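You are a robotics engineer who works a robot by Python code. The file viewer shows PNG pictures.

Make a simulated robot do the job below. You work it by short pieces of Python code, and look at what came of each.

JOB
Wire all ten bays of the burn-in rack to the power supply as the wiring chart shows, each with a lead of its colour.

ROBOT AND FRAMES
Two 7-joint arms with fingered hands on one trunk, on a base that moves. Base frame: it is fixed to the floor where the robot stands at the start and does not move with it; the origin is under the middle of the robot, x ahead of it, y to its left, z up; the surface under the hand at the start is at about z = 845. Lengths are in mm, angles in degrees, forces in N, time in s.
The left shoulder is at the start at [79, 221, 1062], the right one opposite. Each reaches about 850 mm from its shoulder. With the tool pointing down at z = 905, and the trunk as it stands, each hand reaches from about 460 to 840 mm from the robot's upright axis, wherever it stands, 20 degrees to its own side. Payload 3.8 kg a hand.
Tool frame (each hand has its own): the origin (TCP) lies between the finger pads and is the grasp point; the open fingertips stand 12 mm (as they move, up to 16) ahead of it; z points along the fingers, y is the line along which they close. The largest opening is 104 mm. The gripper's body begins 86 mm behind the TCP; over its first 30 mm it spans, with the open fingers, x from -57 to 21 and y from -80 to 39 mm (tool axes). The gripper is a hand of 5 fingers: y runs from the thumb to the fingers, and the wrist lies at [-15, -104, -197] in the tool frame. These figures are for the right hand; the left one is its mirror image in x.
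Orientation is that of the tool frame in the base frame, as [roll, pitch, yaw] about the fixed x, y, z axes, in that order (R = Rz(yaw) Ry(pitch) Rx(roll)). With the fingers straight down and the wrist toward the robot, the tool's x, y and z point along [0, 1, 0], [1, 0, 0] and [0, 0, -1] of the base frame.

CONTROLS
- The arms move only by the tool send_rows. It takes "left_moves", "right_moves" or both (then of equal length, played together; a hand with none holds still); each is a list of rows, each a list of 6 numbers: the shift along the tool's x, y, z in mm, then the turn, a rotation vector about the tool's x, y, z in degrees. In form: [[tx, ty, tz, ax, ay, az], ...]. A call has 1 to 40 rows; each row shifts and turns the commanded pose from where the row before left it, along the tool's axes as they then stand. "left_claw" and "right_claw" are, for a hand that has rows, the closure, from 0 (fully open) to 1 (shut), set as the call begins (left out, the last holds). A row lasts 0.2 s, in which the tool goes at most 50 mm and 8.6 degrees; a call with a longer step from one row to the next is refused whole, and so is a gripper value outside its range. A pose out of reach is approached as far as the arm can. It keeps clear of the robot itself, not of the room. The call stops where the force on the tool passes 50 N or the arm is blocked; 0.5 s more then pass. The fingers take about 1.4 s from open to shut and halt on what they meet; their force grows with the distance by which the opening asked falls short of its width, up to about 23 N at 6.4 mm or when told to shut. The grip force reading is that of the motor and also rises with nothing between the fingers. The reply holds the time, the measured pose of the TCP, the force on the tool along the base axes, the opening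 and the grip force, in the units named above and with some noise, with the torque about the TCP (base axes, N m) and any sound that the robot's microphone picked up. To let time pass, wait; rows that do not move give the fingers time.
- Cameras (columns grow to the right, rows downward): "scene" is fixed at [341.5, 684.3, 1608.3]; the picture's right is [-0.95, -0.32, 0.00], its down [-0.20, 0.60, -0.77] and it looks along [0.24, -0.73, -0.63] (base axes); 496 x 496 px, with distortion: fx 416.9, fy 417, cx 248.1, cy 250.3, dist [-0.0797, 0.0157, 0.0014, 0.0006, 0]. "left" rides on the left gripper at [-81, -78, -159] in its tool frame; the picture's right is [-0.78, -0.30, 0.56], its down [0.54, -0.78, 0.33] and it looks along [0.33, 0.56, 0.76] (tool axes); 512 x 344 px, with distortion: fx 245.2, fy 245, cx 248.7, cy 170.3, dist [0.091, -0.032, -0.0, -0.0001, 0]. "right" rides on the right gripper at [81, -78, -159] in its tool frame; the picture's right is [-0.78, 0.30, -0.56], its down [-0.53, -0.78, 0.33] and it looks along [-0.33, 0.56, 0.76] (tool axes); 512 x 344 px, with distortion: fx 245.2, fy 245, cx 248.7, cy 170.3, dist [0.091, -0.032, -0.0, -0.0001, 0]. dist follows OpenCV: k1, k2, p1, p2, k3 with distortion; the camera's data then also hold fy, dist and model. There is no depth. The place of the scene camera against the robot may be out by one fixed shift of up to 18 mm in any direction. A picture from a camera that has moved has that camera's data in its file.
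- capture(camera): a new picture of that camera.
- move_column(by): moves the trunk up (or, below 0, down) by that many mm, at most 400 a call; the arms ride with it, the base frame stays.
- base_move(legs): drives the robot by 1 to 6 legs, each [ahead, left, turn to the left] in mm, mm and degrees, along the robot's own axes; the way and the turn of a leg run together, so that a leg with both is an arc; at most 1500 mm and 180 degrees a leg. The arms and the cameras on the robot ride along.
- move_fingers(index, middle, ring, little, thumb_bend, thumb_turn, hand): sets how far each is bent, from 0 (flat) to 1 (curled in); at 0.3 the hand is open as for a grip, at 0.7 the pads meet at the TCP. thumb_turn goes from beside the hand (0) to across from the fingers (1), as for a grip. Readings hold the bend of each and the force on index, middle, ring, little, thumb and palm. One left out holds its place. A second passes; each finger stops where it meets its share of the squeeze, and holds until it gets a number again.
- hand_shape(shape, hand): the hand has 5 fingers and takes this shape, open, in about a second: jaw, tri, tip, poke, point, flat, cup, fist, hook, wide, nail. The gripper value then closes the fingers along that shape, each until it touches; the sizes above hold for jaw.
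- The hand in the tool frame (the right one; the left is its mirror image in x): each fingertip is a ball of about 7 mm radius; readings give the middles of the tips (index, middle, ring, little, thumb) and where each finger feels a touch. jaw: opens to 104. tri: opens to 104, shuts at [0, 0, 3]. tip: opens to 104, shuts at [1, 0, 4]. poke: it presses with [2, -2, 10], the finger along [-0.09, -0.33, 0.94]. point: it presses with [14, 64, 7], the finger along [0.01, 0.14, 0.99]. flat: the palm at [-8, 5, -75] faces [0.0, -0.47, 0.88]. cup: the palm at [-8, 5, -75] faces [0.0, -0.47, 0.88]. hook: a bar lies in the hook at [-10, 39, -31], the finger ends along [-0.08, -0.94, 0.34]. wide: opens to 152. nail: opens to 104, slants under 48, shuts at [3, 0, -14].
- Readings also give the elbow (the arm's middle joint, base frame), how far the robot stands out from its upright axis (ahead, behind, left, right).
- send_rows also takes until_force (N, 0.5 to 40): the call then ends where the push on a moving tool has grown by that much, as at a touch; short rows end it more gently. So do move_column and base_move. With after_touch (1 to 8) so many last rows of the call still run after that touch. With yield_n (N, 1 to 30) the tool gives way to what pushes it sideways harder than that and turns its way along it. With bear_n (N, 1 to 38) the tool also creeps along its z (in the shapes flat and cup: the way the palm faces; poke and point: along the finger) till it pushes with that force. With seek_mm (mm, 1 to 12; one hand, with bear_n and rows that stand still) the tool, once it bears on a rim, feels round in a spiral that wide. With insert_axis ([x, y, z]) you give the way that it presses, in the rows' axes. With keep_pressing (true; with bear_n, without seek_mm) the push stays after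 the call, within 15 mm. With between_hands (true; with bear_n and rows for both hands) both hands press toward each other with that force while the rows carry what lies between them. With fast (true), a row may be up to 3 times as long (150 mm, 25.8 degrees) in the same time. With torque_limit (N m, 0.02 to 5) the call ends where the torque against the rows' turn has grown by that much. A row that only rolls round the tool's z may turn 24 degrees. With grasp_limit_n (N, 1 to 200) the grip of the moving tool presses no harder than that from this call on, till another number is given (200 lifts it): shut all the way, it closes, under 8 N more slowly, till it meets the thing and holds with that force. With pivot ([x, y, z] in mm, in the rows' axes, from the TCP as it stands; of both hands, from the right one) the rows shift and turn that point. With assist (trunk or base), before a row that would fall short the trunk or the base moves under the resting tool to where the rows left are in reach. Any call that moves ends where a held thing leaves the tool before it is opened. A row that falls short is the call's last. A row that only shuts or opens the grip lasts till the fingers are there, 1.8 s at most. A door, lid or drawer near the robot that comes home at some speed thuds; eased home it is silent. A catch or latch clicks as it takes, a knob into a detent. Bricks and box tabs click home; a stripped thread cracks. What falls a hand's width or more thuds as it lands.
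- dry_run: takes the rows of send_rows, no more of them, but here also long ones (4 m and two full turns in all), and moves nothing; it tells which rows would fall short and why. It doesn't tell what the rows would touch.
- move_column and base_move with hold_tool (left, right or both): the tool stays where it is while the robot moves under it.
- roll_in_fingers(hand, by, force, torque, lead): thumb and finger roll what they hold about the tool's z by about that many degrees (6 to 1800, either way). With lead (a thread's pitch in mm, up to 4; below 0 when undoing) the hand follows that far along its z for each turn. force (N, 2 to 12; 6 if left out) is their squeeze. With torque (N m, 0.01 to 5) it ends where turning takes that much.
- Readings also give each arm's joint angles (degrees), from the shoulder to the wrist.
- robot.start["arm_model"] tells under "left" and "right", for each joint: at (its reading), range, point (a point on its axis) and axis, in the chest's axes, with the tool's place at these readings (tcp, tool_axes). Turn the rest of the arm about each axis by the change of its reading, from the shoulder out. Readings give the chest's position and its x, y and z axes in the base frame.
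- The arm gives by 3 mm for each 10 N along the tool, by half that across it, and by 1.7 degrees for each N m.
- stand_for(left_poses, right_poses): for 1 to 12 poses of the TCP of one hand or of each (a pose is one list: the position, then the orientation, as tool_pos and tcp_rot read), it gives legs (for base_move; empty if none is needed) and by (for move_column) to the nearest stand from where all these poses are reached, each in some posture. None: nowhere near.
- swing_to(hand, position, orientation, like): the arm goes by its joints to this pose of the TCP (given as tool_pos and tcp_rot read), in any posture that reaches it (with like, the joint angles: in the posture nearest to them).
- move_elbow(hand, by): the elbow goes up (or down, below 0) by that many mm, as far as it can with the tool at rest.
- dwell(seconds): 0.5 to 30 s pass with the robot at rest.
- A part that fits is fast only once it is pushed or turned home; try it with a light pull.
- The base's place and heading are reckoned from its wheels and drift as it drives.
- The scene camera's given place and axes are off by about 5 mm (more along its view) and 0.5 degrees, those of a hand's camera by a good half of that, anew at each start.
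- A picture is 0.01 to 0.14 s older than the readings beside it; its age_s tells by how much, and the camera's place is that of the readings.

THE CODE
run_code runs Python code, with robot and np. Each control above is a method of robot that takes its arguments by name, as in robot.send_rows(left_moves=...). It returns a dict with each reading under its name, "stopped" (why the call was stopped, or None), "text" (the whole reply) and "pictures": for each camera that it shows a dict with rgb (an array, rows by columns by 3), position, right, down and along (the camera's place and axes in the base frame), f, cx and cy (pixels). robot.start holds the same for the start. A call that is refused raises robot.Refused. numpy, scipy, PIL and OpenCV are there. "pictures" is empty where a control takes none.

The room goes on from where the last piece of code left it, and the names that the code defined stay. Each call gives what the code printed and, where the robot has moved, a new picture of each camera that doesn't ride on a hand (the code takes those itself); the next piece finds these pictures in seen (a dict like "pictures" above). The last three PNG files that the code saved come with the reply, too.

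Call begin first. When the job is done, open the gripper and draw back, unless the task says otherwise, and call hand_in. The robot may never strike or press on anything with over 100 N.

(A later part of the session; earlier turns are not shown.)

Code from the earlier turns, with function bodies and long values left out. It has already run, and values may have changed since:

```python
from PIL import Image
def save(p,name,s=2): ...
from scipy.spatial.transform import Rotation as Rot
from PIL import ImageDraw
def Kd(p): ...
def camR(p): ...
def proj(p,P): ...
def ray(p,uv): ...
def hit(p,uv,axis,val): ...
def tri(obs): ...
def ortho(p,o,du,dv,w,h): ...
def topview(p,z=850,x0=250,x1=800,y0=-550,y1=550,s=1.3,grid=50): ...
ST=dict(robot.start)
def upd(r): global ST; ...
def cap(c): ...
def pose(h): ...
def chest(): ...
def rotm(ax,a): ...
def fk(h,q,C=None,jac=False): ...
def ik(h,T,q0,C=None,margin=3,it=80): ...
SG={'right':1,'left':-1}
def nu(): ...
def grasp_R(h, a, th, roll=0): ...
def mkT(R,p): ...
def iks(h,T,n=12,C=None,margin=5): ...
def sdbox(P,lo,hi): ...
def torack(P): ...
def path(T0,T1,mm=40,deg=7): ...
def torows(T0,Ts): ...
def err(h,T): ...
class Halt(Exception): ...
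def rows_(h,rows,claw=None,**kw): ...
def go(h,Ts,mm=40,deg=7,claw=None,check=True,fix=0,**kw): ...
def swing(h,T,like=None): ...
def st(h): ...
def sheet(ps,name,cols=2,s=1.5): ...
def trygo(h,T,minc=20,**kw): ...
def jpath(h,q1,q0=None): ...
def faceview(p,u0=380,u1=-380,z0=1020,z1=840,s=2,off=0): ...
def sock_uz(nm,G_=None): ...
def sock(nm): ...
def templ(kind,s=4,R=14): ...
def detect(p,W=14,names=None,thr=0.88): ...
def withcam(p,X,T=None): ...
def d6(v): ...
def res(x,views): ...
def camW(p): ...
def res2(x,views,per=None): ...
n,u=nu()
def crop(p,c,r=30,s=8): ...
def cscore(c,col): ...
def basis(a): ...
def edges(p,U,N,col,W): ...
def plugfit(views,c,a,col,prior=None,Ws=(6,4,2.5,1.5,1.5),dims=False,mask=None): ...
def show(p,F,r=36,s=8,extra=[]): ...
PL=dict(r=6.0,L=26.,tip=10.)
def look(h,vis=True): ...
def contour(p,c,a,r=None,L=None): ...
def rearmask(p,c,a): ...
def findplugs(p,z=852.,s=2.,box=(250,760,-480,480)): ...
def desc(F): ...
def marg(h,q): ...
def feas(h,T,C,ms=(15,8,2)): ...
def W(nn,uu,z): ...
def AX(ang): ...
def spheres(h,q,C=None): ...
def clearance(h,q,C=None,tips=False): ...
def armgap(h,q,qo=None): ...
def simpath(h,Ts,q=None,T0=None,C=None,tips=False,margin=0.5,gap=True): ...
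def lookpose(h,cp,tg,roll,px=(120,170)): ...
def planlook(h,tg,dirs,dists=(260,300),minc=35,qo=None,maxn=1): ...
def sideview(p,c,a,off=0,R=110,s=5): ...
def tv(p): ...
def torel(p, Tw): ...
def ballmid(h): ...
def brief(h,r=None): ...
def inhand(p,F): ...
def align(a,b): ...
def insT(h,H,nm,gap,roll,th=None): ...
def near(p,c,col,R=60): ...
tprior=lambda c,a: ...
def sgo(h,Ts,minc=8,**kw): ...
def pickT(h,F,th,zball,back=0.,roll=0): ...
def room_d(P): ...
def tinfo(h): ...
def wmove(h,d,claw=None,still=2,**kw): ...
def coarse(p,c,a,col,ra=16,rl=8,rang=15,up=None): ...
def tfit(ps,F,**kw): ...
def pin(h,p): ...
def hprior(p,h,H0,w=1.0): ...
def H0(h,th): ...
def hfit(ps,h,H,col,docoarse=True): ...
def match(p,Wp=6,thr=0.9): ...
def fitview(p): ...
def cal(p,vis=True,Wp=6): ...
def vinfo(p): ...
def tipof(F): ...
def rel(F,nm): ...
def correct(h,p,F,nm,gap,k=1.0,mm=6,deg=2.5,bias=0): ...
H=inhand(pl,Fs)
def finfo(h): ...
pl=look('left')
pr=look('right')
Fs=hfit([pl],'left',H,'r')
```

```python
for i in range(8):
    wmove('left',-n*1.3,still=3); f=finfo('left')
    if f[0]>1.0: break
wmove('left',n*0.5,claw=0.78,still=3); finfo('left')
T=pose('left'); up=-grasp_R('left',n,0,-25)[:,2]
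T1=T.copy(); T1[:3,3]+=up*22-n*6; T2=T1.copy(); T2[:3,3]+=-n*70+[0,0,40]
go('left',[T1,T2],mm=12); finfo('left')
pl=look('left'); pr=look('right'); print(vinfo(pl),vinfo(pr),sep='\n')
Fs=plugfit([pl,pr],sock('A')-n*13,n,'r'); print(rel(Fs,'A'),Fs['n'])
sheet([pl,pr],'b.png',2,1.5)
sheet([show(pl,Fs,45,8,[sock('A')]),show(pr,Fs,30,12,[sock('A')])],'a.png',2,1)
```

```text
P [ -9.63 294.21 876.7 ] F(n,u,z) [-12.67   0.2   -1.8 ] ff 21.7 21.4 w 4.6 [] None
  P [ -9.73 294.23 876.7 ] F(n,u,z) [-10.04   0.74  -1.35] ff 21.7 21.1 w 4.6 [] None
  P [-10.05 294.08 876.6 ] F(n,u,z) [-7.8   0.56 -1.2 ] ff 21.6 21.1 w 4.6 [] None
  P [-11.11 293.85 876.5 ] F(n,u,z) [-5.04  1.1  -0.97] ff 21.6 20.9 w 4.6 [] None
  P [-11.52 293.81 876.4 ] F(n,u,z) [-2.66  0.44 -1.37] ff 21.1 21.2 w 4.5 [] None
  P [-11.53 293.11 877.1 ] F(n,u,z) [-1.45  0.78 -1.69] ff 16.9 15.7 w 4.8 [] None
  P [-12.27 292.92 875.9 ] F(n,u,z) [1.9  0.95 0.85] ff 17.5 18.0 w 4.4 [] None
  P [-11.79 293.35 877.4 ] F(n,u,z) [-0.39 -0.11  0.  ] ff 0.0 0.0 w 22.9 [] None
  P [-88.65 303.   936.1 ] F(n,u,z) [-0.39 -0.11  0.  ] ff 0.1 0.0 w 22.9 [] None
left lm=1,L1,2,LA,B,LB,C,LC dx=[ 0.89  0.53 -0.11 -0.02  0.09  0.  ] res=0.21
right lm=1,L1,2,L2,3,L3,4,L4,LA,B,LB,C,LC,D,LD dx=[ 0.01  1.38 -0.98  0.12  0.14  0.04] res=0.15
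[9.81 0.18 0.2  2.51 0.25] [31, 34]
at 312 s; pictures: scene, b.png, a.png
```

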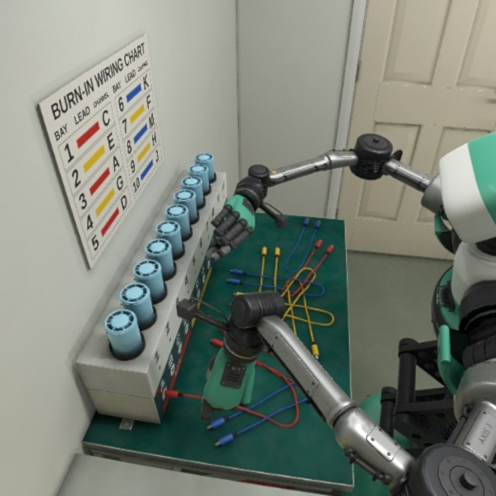

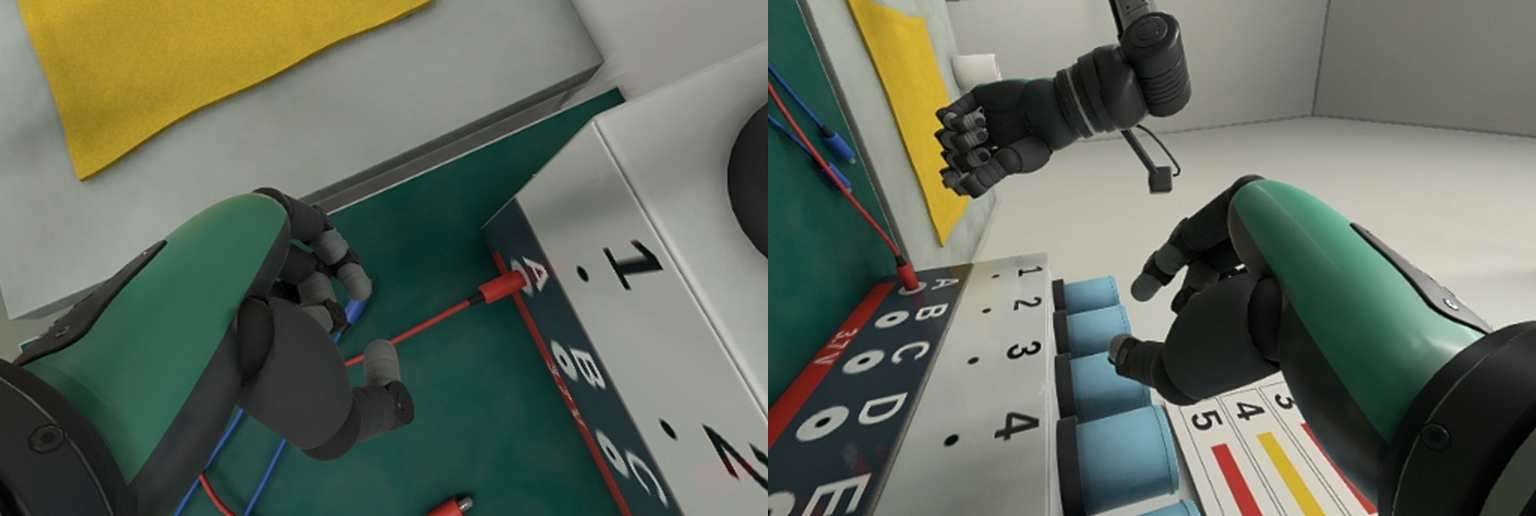

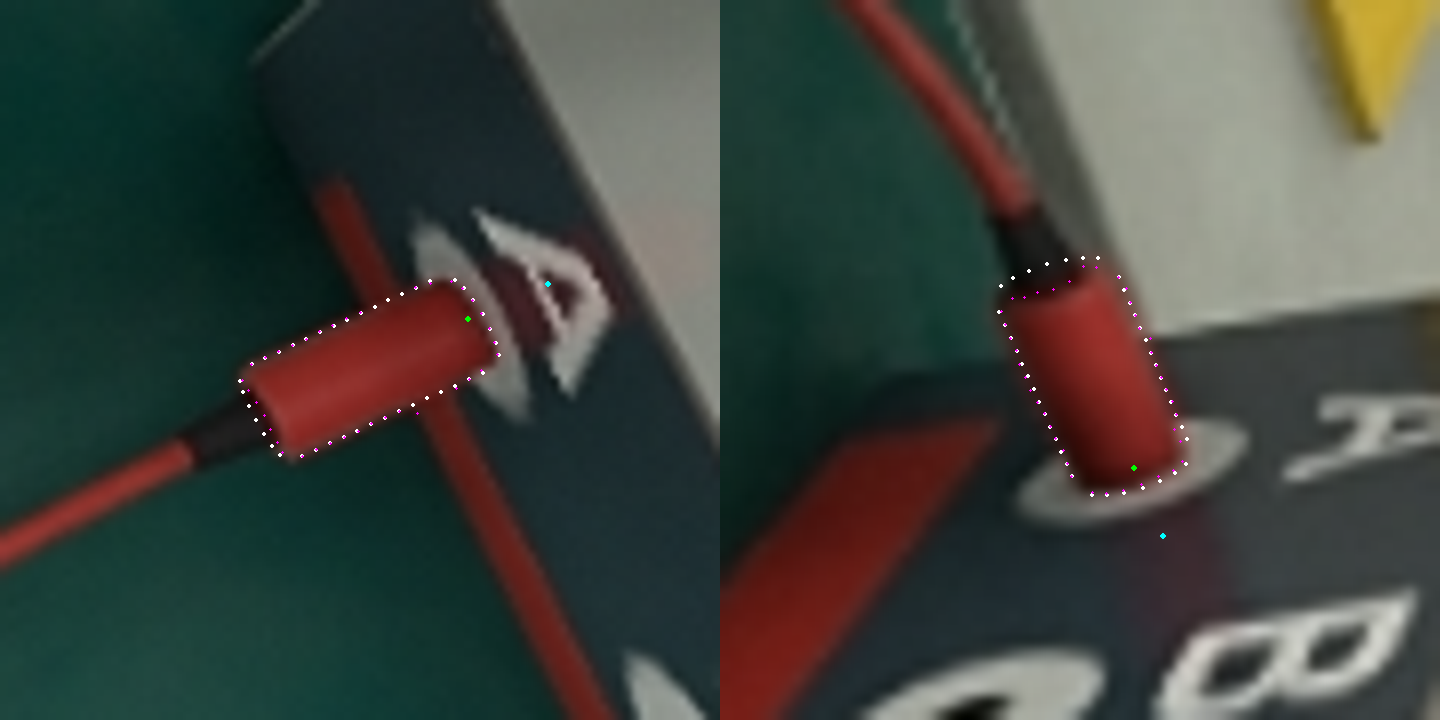

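```python
DONE={'A':'r'}
def rtop(p,n0=-370,n1=30,u0=-430,u1=430,s=1.75,z=850):
    n,u=nu(); im=Image.fromarray(ortho(p,W(n1,u1,z),-u/s,-n/s,int((u1-u0)*s),int((n1-n0)*s))); d=ImageDraw.Draw(im)
    for a in range(int(np.ceil(u0/50))*50,int(u1)+1,50):
        x=(u1-a)*s; d.text((x-8,2),str(a),fill='magenta')
        for b in range(int(np.ceil(n0/50))*50,int(n1)+1,50):
            y=(n1-b)*s; d.ellipse([x-1,y-1,x+1,y+1],fill='white')
    for b in range(int(np.ceil(n0/50))*50,int(n1)+1,50): d.text((2,(n1-b)*s-5),str(b),fill='magenta')
    return im
def freeR(h,ang,th,roll): return grasp_R(h,AX(ang),th,roll)
for h,sg in [('right',-1),('left',1)]:
    for cand in [(-sg*70,15,0,-190,sg*230+60,1060),(-sg*60,20,sg*-10,-190,sg*230+60,1060),(-sg*50,20,0,-180,sg*250+60,1040)]:
        T=mkT(freeR(h,*cand[:3]),W(*cand[3:])); q,c=simpath(h,[T],tips=True); print(h,cand,q,c)
        if q is not None and c>25:
            go(h,T); break
pl=look('left'); pr=look('right'); print(vinfo(pl),vinfo(pr),sep='\n')
sheet([rtop(pl),rtop(pr)],'a.png',1,1); sheet([pl,pr],'b.png',2,1.5)
```

```text
right (70, 15, 0, -190, -170, 1060) [ 169.5    54.68 -131.24  117.97   98.14  -62.01   73.05] 69.56751921123157
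left (-70, 15, 0, -190, 290, 1060) [ 157.93   85.33 -107.21  131.43  -95.18   92.2  -102.04] 84.32396991793269
left lm=1,L1,2,L2,3,L3,4,L4,LA,B,LB,C,LC,D,LD,E,LE,F dx=[-0.63 -0.45 -0.49  0.16  0.01 -0.11] res=0.04
right lm=5,L5,6,L6,7,L7,8,L8,9,L9,10,L10,E,F,LF,G,LG,H,LH,J,LJ,K,LK,L,LL,LM dx=[-0.46 -1.12 -0.66  0.22  0.29 -0.02] res=0.09
at 319 s; pictures: scene, a.png, b.png
```

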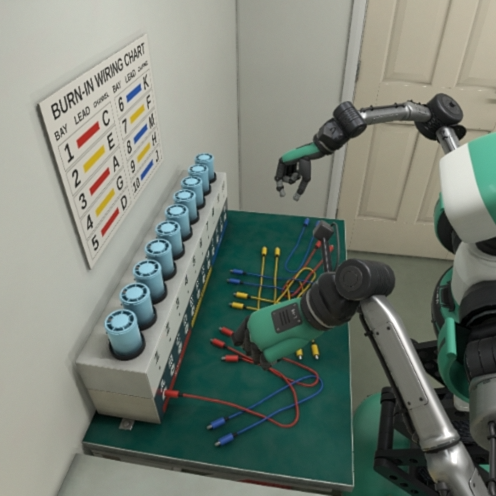

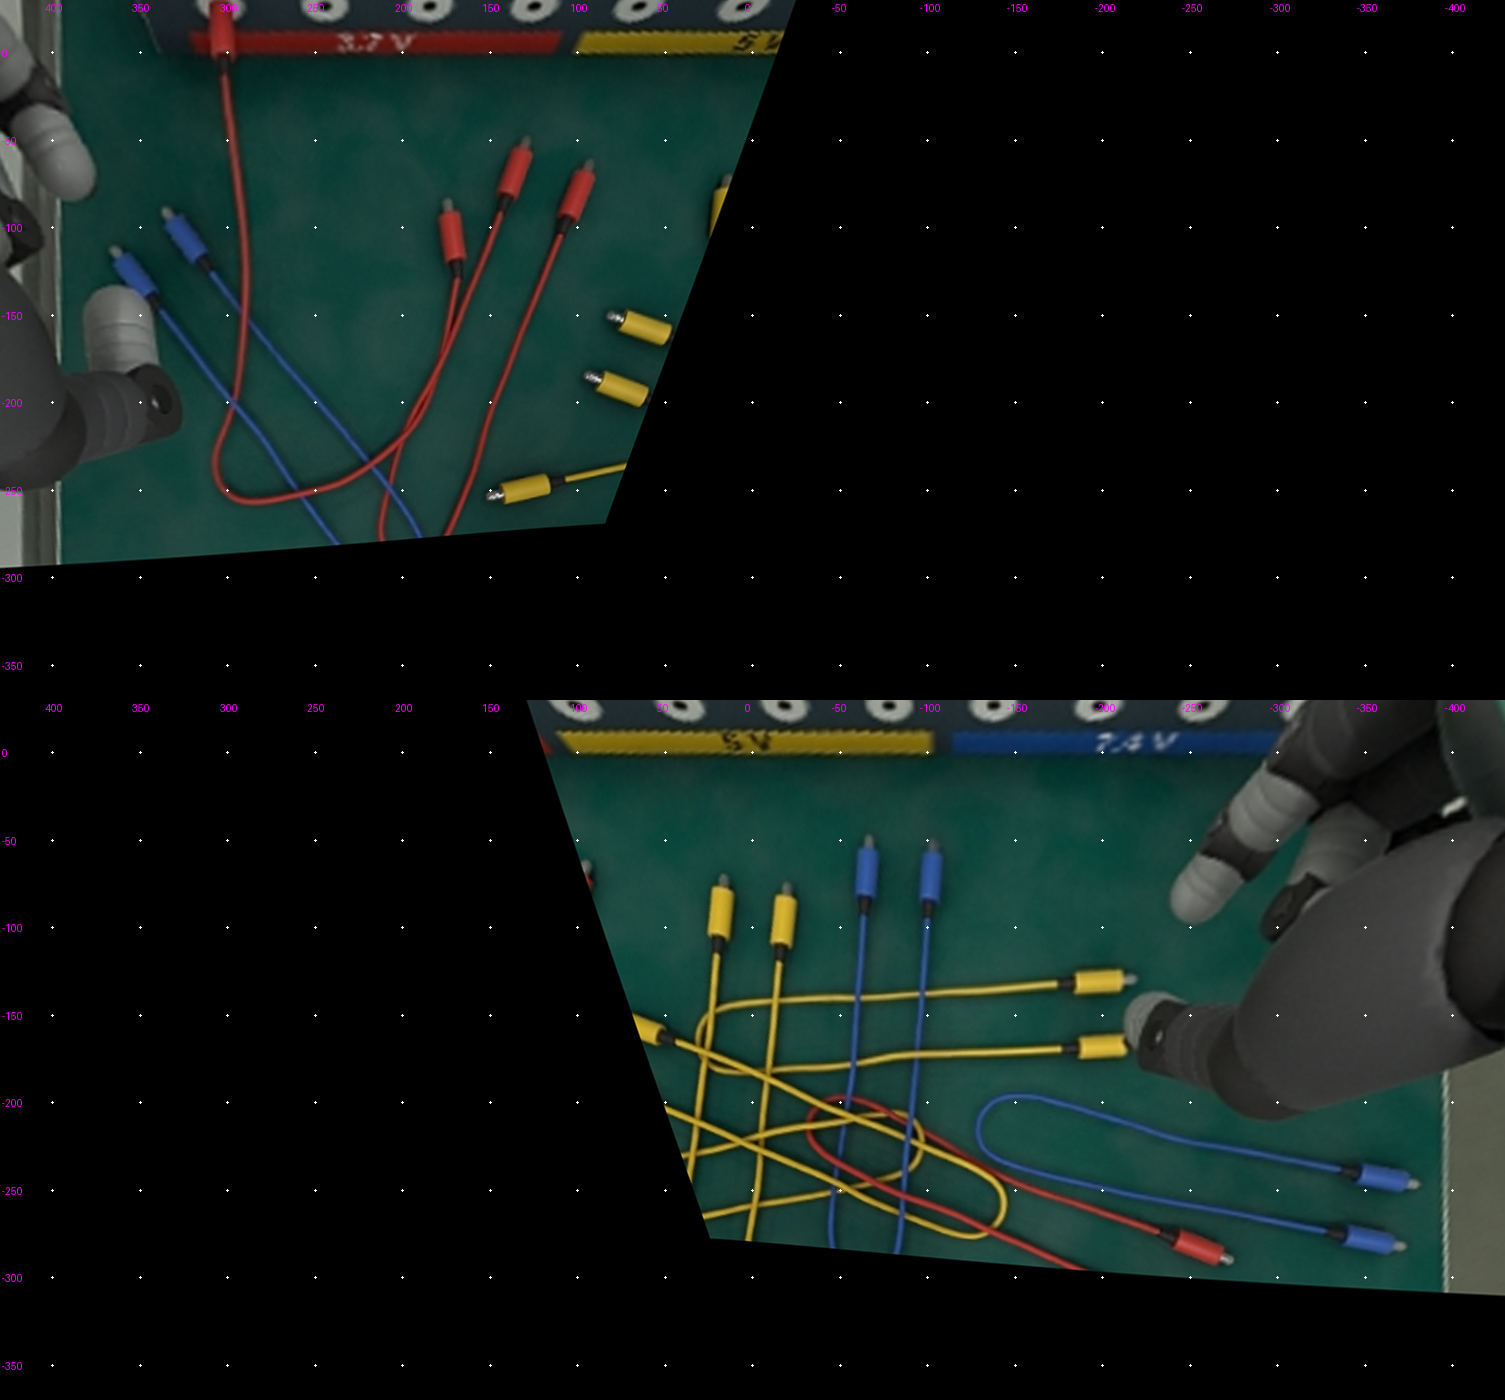

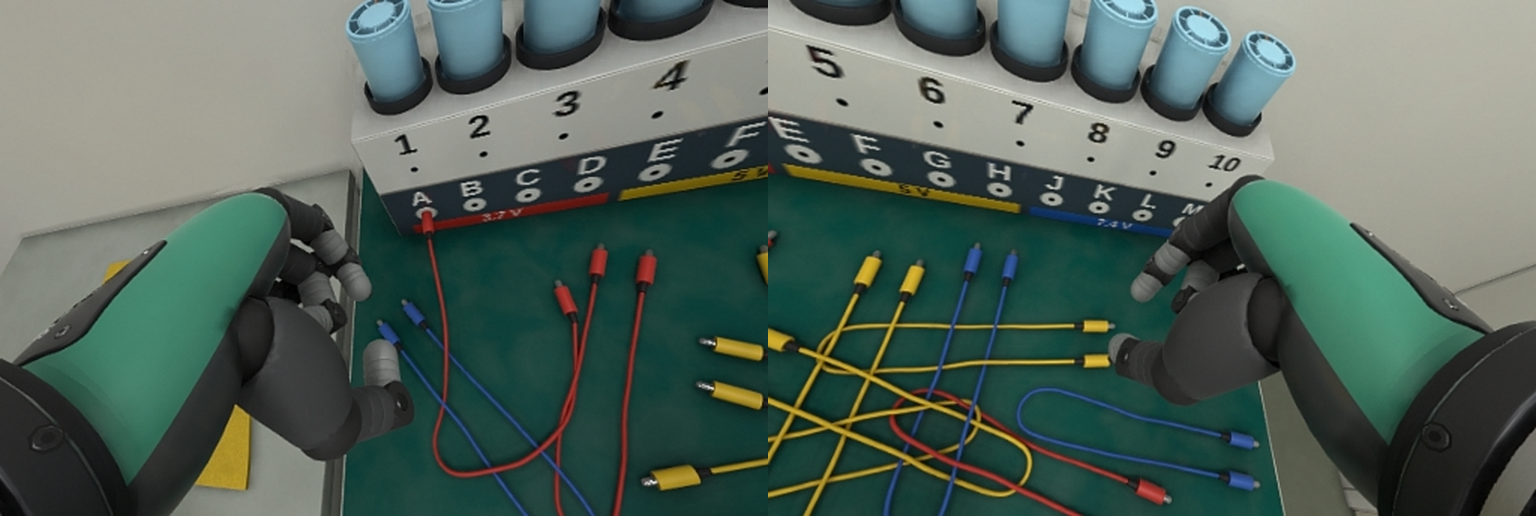

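```python
T=mkT(freeR('left',-70,0,0),W(-200,260,1040)); sgo('left',T)
Tl=pose('left')
T,info,c=planlook('right',Tl[:3,3]+[0,0,15],[(-70,0),(-75,5),(-80,0),(-65,5)],dists=(260,300),minc=45); print(info,c)
go('right',T); pr=look('right'); Tl=pose('left'); s=6
im=Image.fromarray(ortho(pr,(Tl@[-3,-80,-100,1])[:3],Tl[:3,1]/s,Tl[:3,2]/s,160*s,110*s)); d=ImageDraw.Draw(im)
for y in range(-70,80,10):
    d.text(((y+80)*s-5,2),str(y),fill='magenta')
    for z in range(-90,10,10): d.ellipse([(y+80)*s-1,(z+100)*s-1,(y+80)*s+1,(z+100)*s+1],fill='cyan')
for z in range(-90,10,10): d.text((2,(z+100)*s-5),str(z),fill='magenta')
im.save('a.png'); print(ST['left_fingertips'])
S=seen['scene']; print(torack(hit(S,[(345,240),(470,262)],2,0)))
```

```text
(-70, 0, 260, (70, 170), 260) 46.301619395672105
[[-2.2, 18.9, -13.0], [8.6, -4.4, -47.1], [24.6, -6.9, -55.8], [37.4, -9.2, -62.3], [-2.8, -20.7, -15.2]]
[[ -499.04 -1433.18     0.  ]
 [-1245.72 -1339.69     0.  ]]
at 324 s; pictures: scene, a.png
```

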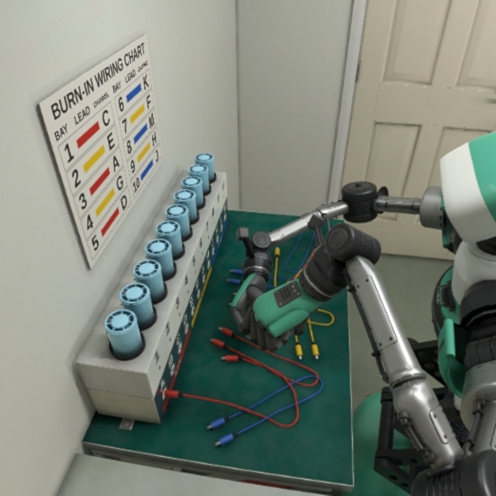

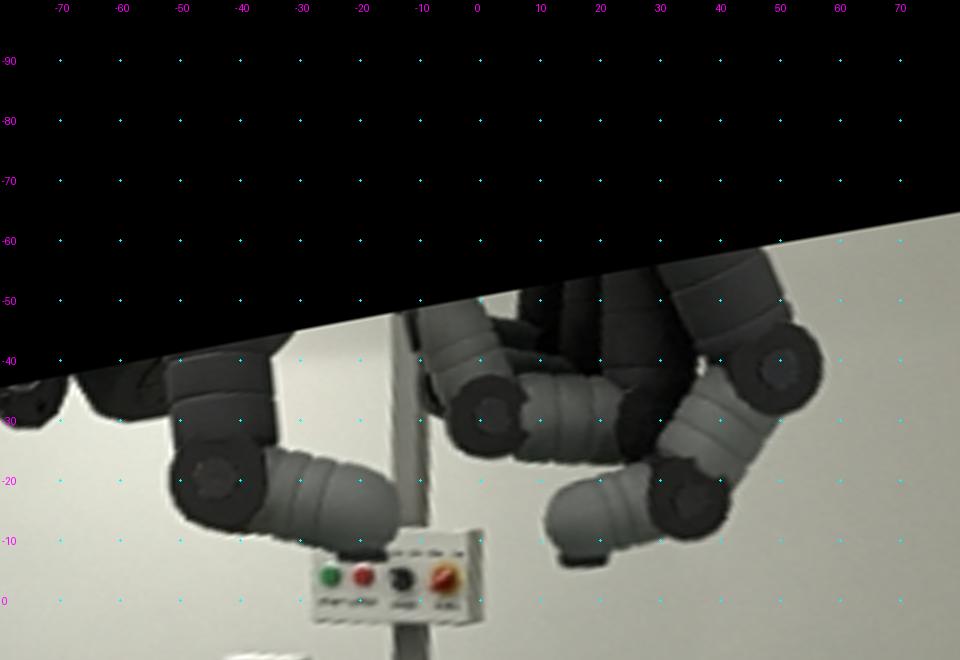

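```python
def ang_of(a):
    n,u=nu(); return np.degrees(np.arctan2(a@u,a@n))
def mkF(col,nn,uu,ang): return dict(col=col,c=W(nn,uu,852.),a=AX(ang))
def shape(h,s,claw=0.79):
    if ST[h+'_shape']!=s: upd(robot.hand_shape(shape=s,hand=h))
    rows_(h,[[0]*6],claw=claw,grasp_limit_n=200)
def over(h,T,zs=None,minc=5,mm=35,deg=7):
    # travel above the leads to over T, then down
    P=pose(h); b=(P@[0,0,0,1])[:3]; zs=max(T[2,3],930.) if zs is None else zs; L=[]
    if b[2]<zs-5:
        T1=P.copy(); T1[2,3]=zs; L.append(T1)
    T2=T.copy(); T2[2,3]=max(zs,T[2,3]); L+=[T2]
    if T2[2,3]>T[2,3]+1: L.append(T)
    return sgo(h,L,minc=minc,mm=mm,deg=deg)
def hover(h,F,th,sh,back=1.,claw=0.79,zs=None,minc=5):
    shape(h,sh,claw)
    T=pickT(h,F,th,884,back); lat=np.cross([0,0,1],F['a']); T[:3,3]+=lat*SG[h]*12
    over(h,T,zs,minc); p=look(h); F2=tfit([p],F)
    print('hover',desc(F2),F2['n'],'sc %.0f'%F2['sc'],len(p['det']),p.get('dx'))
    return p,F2
def seat(h,p,F,th,back=1.,f=2.5,roll=0):
    zb=860. if ST[h+'_shape']=='tip' else 858.5
    T=torel(p,pickT(h,F,th,zb,back,roll)); T1=T.copy(); T1[2,3]+=12
    go(h,[T1,T],mm=8,deg=4,until_force=4.) 
    if ST['stopped']: raise Halt('early touch '+str(torack(pose(h)[:3,3])))
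    r=wmove(h,[0,0,-11],N=11,still=0,until_force=f)
    for i in range(4):
        rows_(h,[[0]*6]*3); ff=ST[h+'_finger forces']
        if ST[h+'_mean force'][2]>f+1.5 or (ST[h+'_mean force'][2]>f-0.6 and min(ff[0],ff[4])>0.25): break
        wmove(h,[0,0,-0.6],still=0)
    tinfo(h)
def pinch_pt(h,p):
    b=np.array([2.5*SG[h],0,-14,1]) if ST[h+'_shape']=='nail' else np.array([0,0,5,1.])
    return (tv(p)@b)[:3]
def pcrop(h,p,r=48,s=5): return crop(p,proj(p,pinch_pt(h,p))[0],r,s)
def holding(h):
    ff=ST[h+'_finger forces']; return min(ff[0],ff[4])>1.0
def carry_low(h,F,targets,th,lift=8,mm=12,back=1.):
    # plug gripped on the mat at F; carry along targets (n,u,ang) and set it down
    T0=pose(h); z0=T0[2,3]; L=[]; T=T0.copy(); T[2,3]+=lift; L.append(T)
    for nn,uu,ang in targets:
        Rz=rotm([0,0,1],np.radians(ang-ang_of(F['a']))); c=W(nn,uu,F['c'][2])
        L.append(mkT(Rz@T[:3,:3],c+Rz@(T[:3,3]-F['c'])))
    T=L[-1].copy(); T[2,3]=z0+2.5; L.append(T)
    r=sgo(h,L,minc=0,mm=mm,deg=4); print('held at end',holding(h),ST[h+'_finger forces'])
def release(h,up=45,claw=0.79):
    rows_(h,[[0]*6]*2,claw=claw); wmove(h,[0,0,up],N=3,still=0)
PARK={'right':lambda:mkT(freeR('right',50,20,0),W(-200,torack(np.r_[ST['robot x, y, heading'][:2],0])[0,1]-330,1070)),'left':lambda:mkT(freeR('left',-50,20,0),W(-200,torack(np.r_[ST['robot x, y, heading'][:2],0])[0,1]+330,1070))}
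sgo('right',PARK['right']()); print(st('right'))
p,F=hover('left',mkF('r',-103,171,7),25,'tip')
sheet([p,show(p,F,48,5)],'a.png',2,1.4)
```

```text
{'tool_pos': [524.3, -246.9, 1067.7], 'tcp_rot': [-179.5, -20.2, 59.0], 'ft_force': [0.6, 0.7, -0.5], 'width': 21.1, 'joint angles': [144.4, 70.7, -100.7, 118.9, 81.7, -83.3, 85.3]}
hover r n=-106.9 u=171.9 z=852.2 ang=8.1 el=0.0 [42] sc 60 10 [ 0.78  0.96 -0.64  0.04  0.16 -0.04]
at 334 s; pictures: scene, a.png
```

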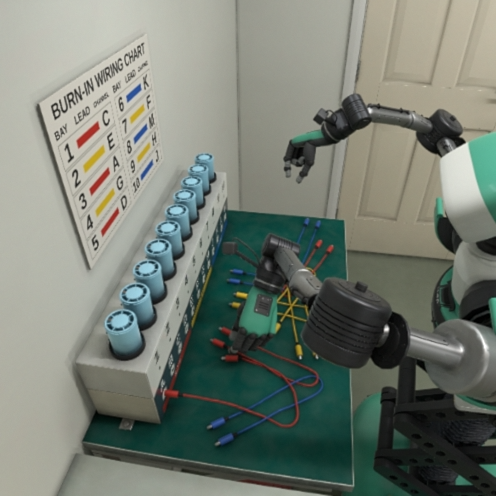

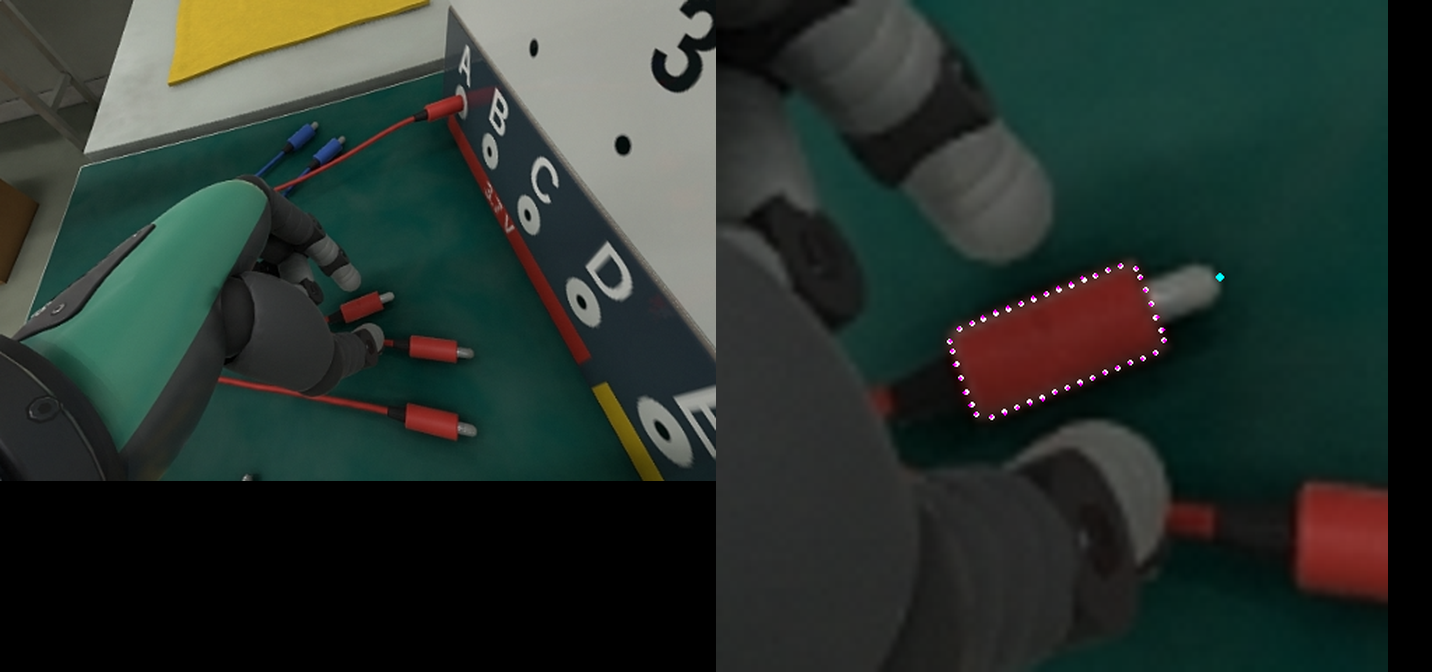

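```python
rows_('left',[[0]*6],claw=0.83)
seat('left',p,F,25,back=-3,f=2.5)
rows_('left',[[0]*6]*2,claw=1.0,grasp_limit_n=6); tinfo('left'); p1=look('left')
carry_low('left',F,[(-88,240,0)],25,lift=5)
p2=look('left'); release('left'); p3=look('left')
sheet([pcrop('left',p1),pcrop('left',p2),p3],'a.png',3,1)
```

```text
z 858.1 tips [[-0.4, 15.4, 4.2], [0.6, -16.0, 2.8]] tipz [854.43 855.36] F [-0.55, -0.09, 4.26] [0.0, 0.1, 0.1, 0.1, 4.5, 0.0] [None, None, None, None, [5.6, -17.8, 11.9]] w 16.0 g 0.1
  z 857.2 tips [[-0.4, 9.8, 3.9], [-1.0, -12.1, 2.9]] tipz [853.81 855.04] F [-0.49, -1.19, 4.43] [5.7, 0.1, 0.0, 0.0, 9.2, 0.0] [[0.9, 4.8, 4.5], None, None, None, [1.6, -9.4, 7.7]] w 5.1 g 5.9
held at end True [3.0, 0.0, 0.0, 0.1, 2.9, 0.0]
at 352 s; pictures: scene, a.png
```

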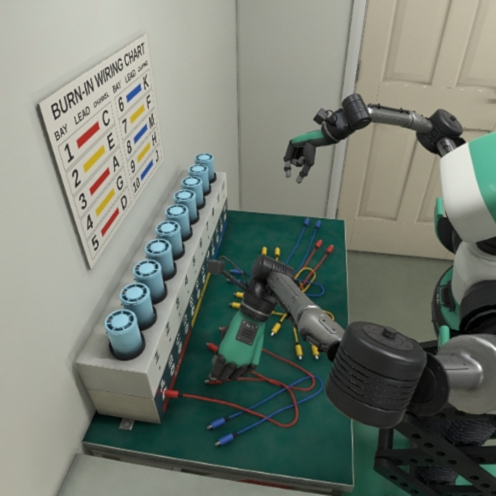

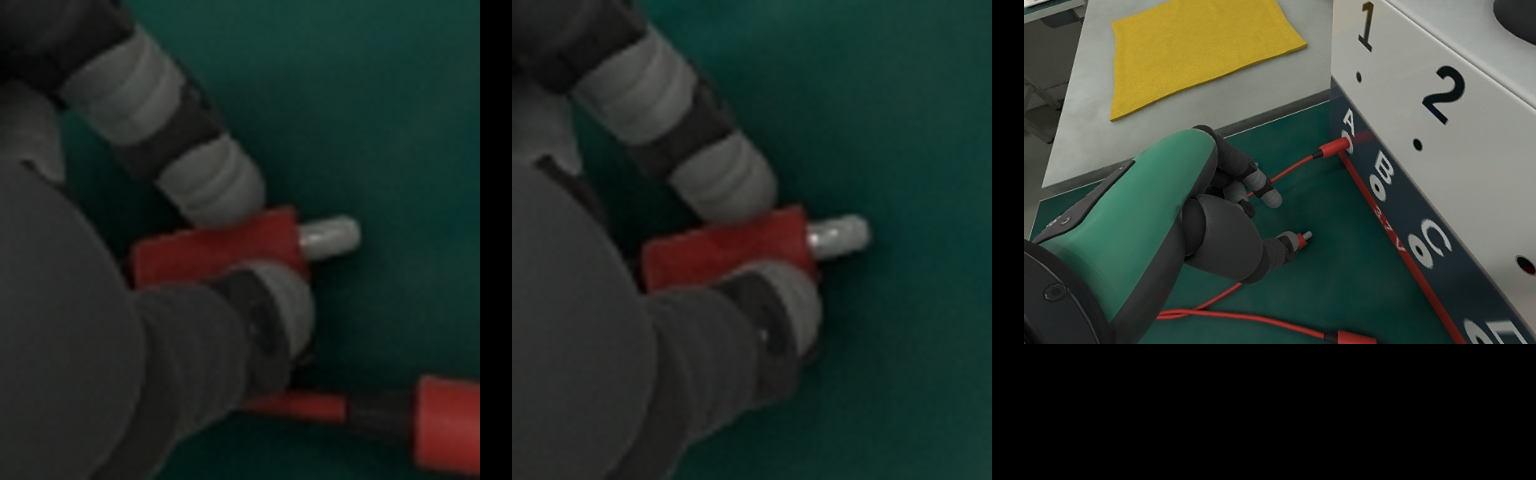

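```python
def tipmove(h,F0,targets,th=25,back=0,lift=6,claw=0.81,minc=5,zs=None):
    p,F=hover(h,F0,th,'tip',back,claw,zs=zs,minc=minc); i0=show(p,F,48,5)
    if F['n'][0]<24: sheet([i0,p],'a.png',3,1); raise Halt('poor fit')
    seat(h,p,F,th,back=back,f=2.0,roll=ROLLB*SG[h])
    rows_(h,[[0]*6]*2,claw=1.0,grasp_limit_n=6); tinfo(h); p1=look(h,False)
    if not holding(h): sheet([i0,pcrop(h,p1)],'a.png',3,1); raise Halt('no hold')
    carry_low(h,F,targets,th,lift=lift); p2=look(h,False); release(h,claw=claw)
    sheet([i0,pcrop(h,p1),pcrop(h,p2)],'a.png',3,1)
ROLLB=0
F=mkF('b',-128,351,42)
for th in [25,15,5]:
    q,c=simpath('left',[mkT(pickT('left',F,th,930)[:3,:3],pickT('left',F,th,930)[:3,3]),pickT('left',F,th,853),pickT('left',mkF('b',-235,358,62),th,860)],margin=3); print(th,q,c)
```

```text
25 [ 140.22   52.84 -137.46  116.59  -74.43  109.66   41.79] 32.74303617784585
15 [ 143.02   56.43 -138.8   114.13  -70.54  108.13   32.32] 31.93959276733029
5 [ 146.48   58.32 -142.35  110.71  -65.41  106.29   22.41] 7.022009394702472
at 352 s; pictures: none, as the robot has not moved
```

```python
ROLLB=2.0
tipmove('left',mkF('b',-128,351,42),[(-235,356,62)],th=20)
```

```text
hover b n=-128.5 u=350.6 z=852.0 ang=37.8 el=-0.3 [42] sc 60 0 None
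  z 857.7 tips [[0.4, 17.2, 3.7], [0.3, -18.3, 3.3]] tipz [853.61 855.01] F [0.14, 0.12, 4.5] [3.6, 0.0, 0.0, 0.1, 0.0, 0.0] [[4.5, 18.1, 10.6], None, None, None, None] w 18.2 g 0.1
  z 857.7 tips [[-1.2, 8.6, 3.4], [0.3, -12.1, 2.7]] tipz [854.68 855.4 ] F [-0.9, 0.75, 3.86] [8.8, 0.0, 0.0, 0.0, 5.9, 0.0] [[1.6, 6.0, 7.5], None, None, None, [0.1, -6.4, 4.9]] w 5.7 g 5.8
held at end True [3.0, 0.0, 0.0, 0.0, 3.0, 0.0]
at 375 s; pictures: scene, a.png
```

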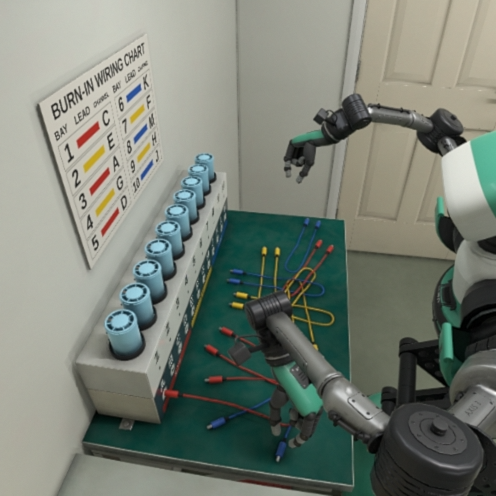

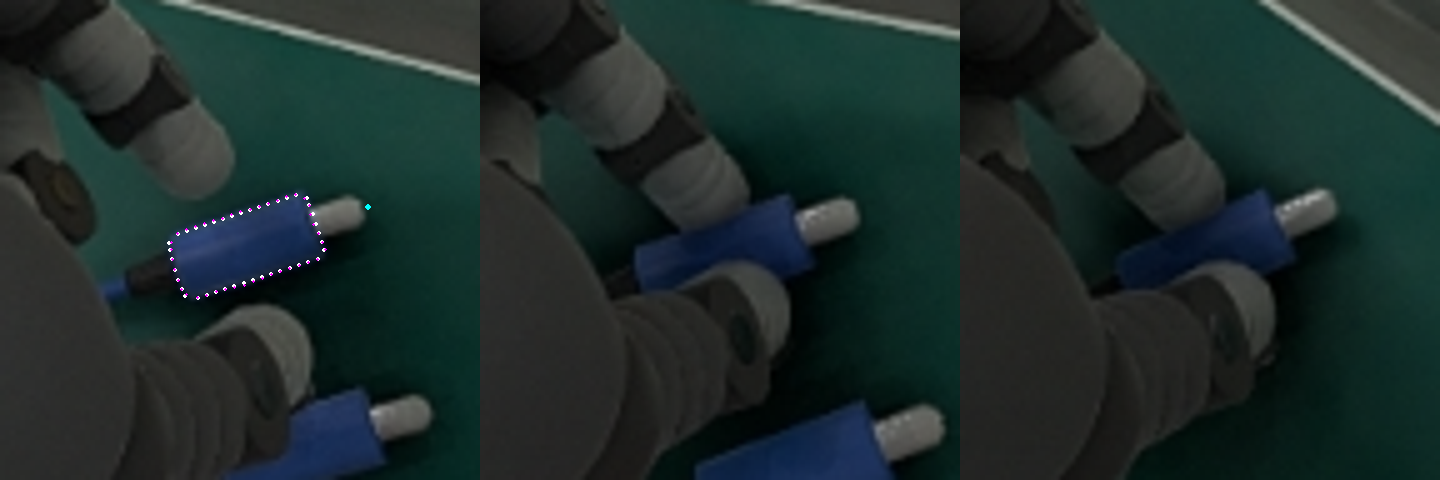

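```python
ROLLB=1.0
tipmove('left',mkF('r',-70,137,-20),[(-85,172,-5)],th=28)
def overview(h,uu=None,nn=-210,z=1060):
    ub=torack(np.r_[ST['robot x, y, heading'][:2],0])[0,1]; uu=ub-SG[h]*215 if uu is None else uu
    for ang,th in [(70,15),(60,20),(50,20),(35,25)]:
        T=mkT(freeR(h,SG[h]*ang,th,0),W(nn,uu,z)); P=pose(h); L=[T]
        if P[2,3]<990: T1=P.copy(); T1[2,3]=1000; T1[:3,3]-=nu()[0]*max(0,torack(P[:3,3])[0,0]+120); L=[T1,T]
        q,c=simpath(h,L,tips=True)
        if q is not None and c>5:
            try: go(h,L); return look(h)
            except Halt as e: print(e)
    raise Halt('no overview')
pl=overview('left'); rtop(pl).save('b.png')
for F in findplugs(pl): print(desc(F))
```

```text
hover r n=-86.6 u=130.4 z=852.0 ang=-5.0 el=0.0 [0] sc -34 14 [ 0.43  0.18 -2.68  0.12  0.15 -0.24]
Traceback (most recent call last):
  File "code52", line 3, in <module>
    tipmove('left',mkF('r',-70,137,-20),[(-85,172,-5)],th=28)
    ~~~~~~~^^^^^^^^^^^^^^^^^^^^^^^^^^^^^^^^^^^^^^^^^^^^^^^^^^
  File "code50", line 4, in tipmove
    if F['n'][0]<24: sheet([i0,p],'a.png',3,1); raise Halt('poor fit')
                                                ^^^^^^^^^^^^^^^^^^^^^^
Halt: poor fit
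at 379 s; pictures: scene, a.png
```

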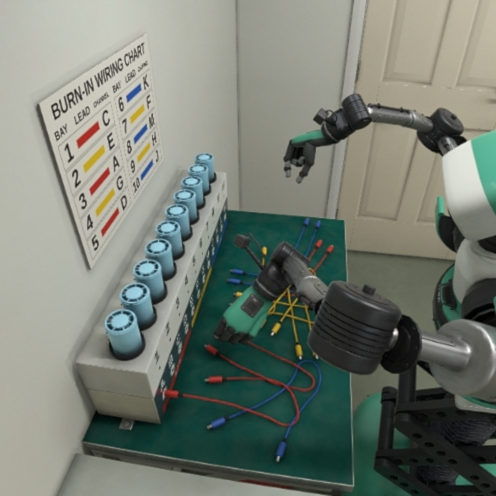

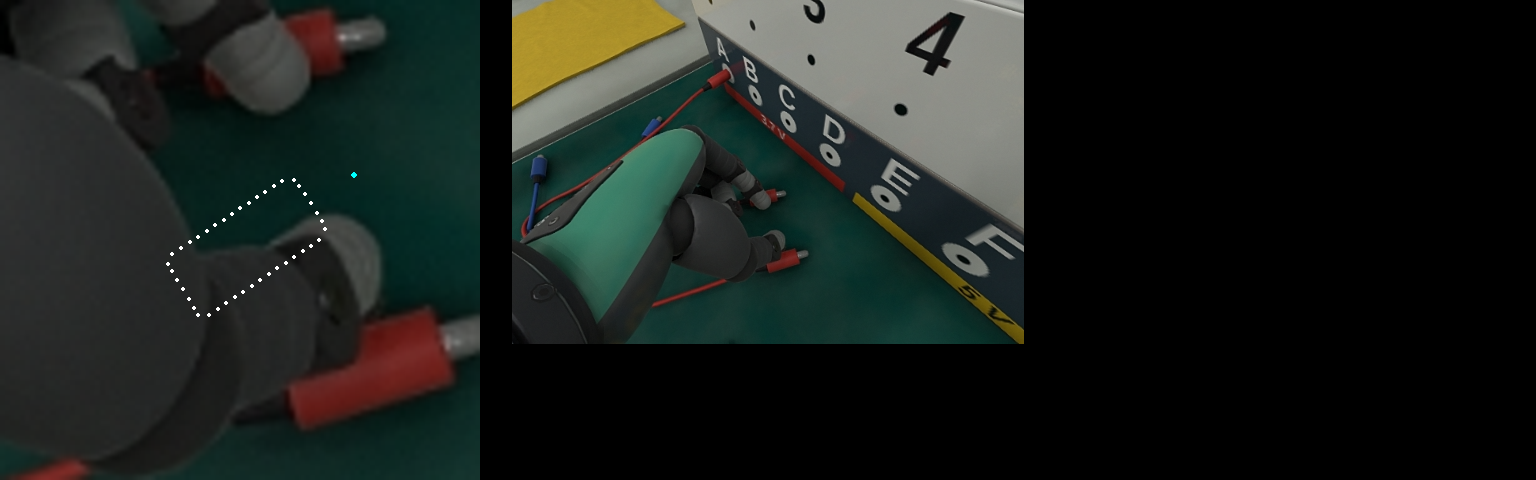

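```python
def overview(h,uu=None,nn=-210,z=1060):
    ub=torack(np.r_[ST['robot x, y, heading'][:2],0])[0,1]; uu=ub-SG[h]*215 if uu is None else uu
    for ang,th in [(70,15),(60,20),(50,20),(35,25)]:
        T=mkT(freeR(h,SG[h]*ang,th,0),W(nn,uu,z)); P=pose(h); L=[T]
        if P[2,3]<990: T1=P.copy(); T1[2,3]=1000; T1[:3,3]-=nu()[0]*max(0,torack(P[:3,3])[0,0]+120); L=[T1,T]
        q,c=simpath(h,L)
        if q is not None and c>5:
            try: go(h,L); return look(h)
            except Halt as e: print(e)
    raise Halt('no overview')
pl=overview('left'); rtop(pl).save('b.png')
for F in findplugs(pl): print(desc(F))
```

```text
r n=-59.0 u=156.7 z=852.0 ang=-28.0 el=0.0
r n=-81.8 u=101.1 z=852.0 ang=-23.3 el=0.0
r n=-82.5 u=229.8 z=852.0 ang=13.7 el=0.0
y n=-89.4 u=18.8 z=852.0 ang=-16.2 el=0.0
y n=-158.1 u=62.0 z=852.0 ang=72.5 el=0.0
y n=-192.7 u=75.0 z=852.0 ang=69.5 el=0.0
y n=-248.8 u=129.6 z=852.0 ang=102.4 el=0.0
y n=-284.3 u=123.3 z=852.0 ang=101.2 el=0.0
b n=-107.3 u=322.8 z=852.0 ang=36.3 el=0.0
b n=-231.7 u=357.2 z=852.0 ang=75.9 el=0.0
at 383 s; pictures: scene, b.png
```

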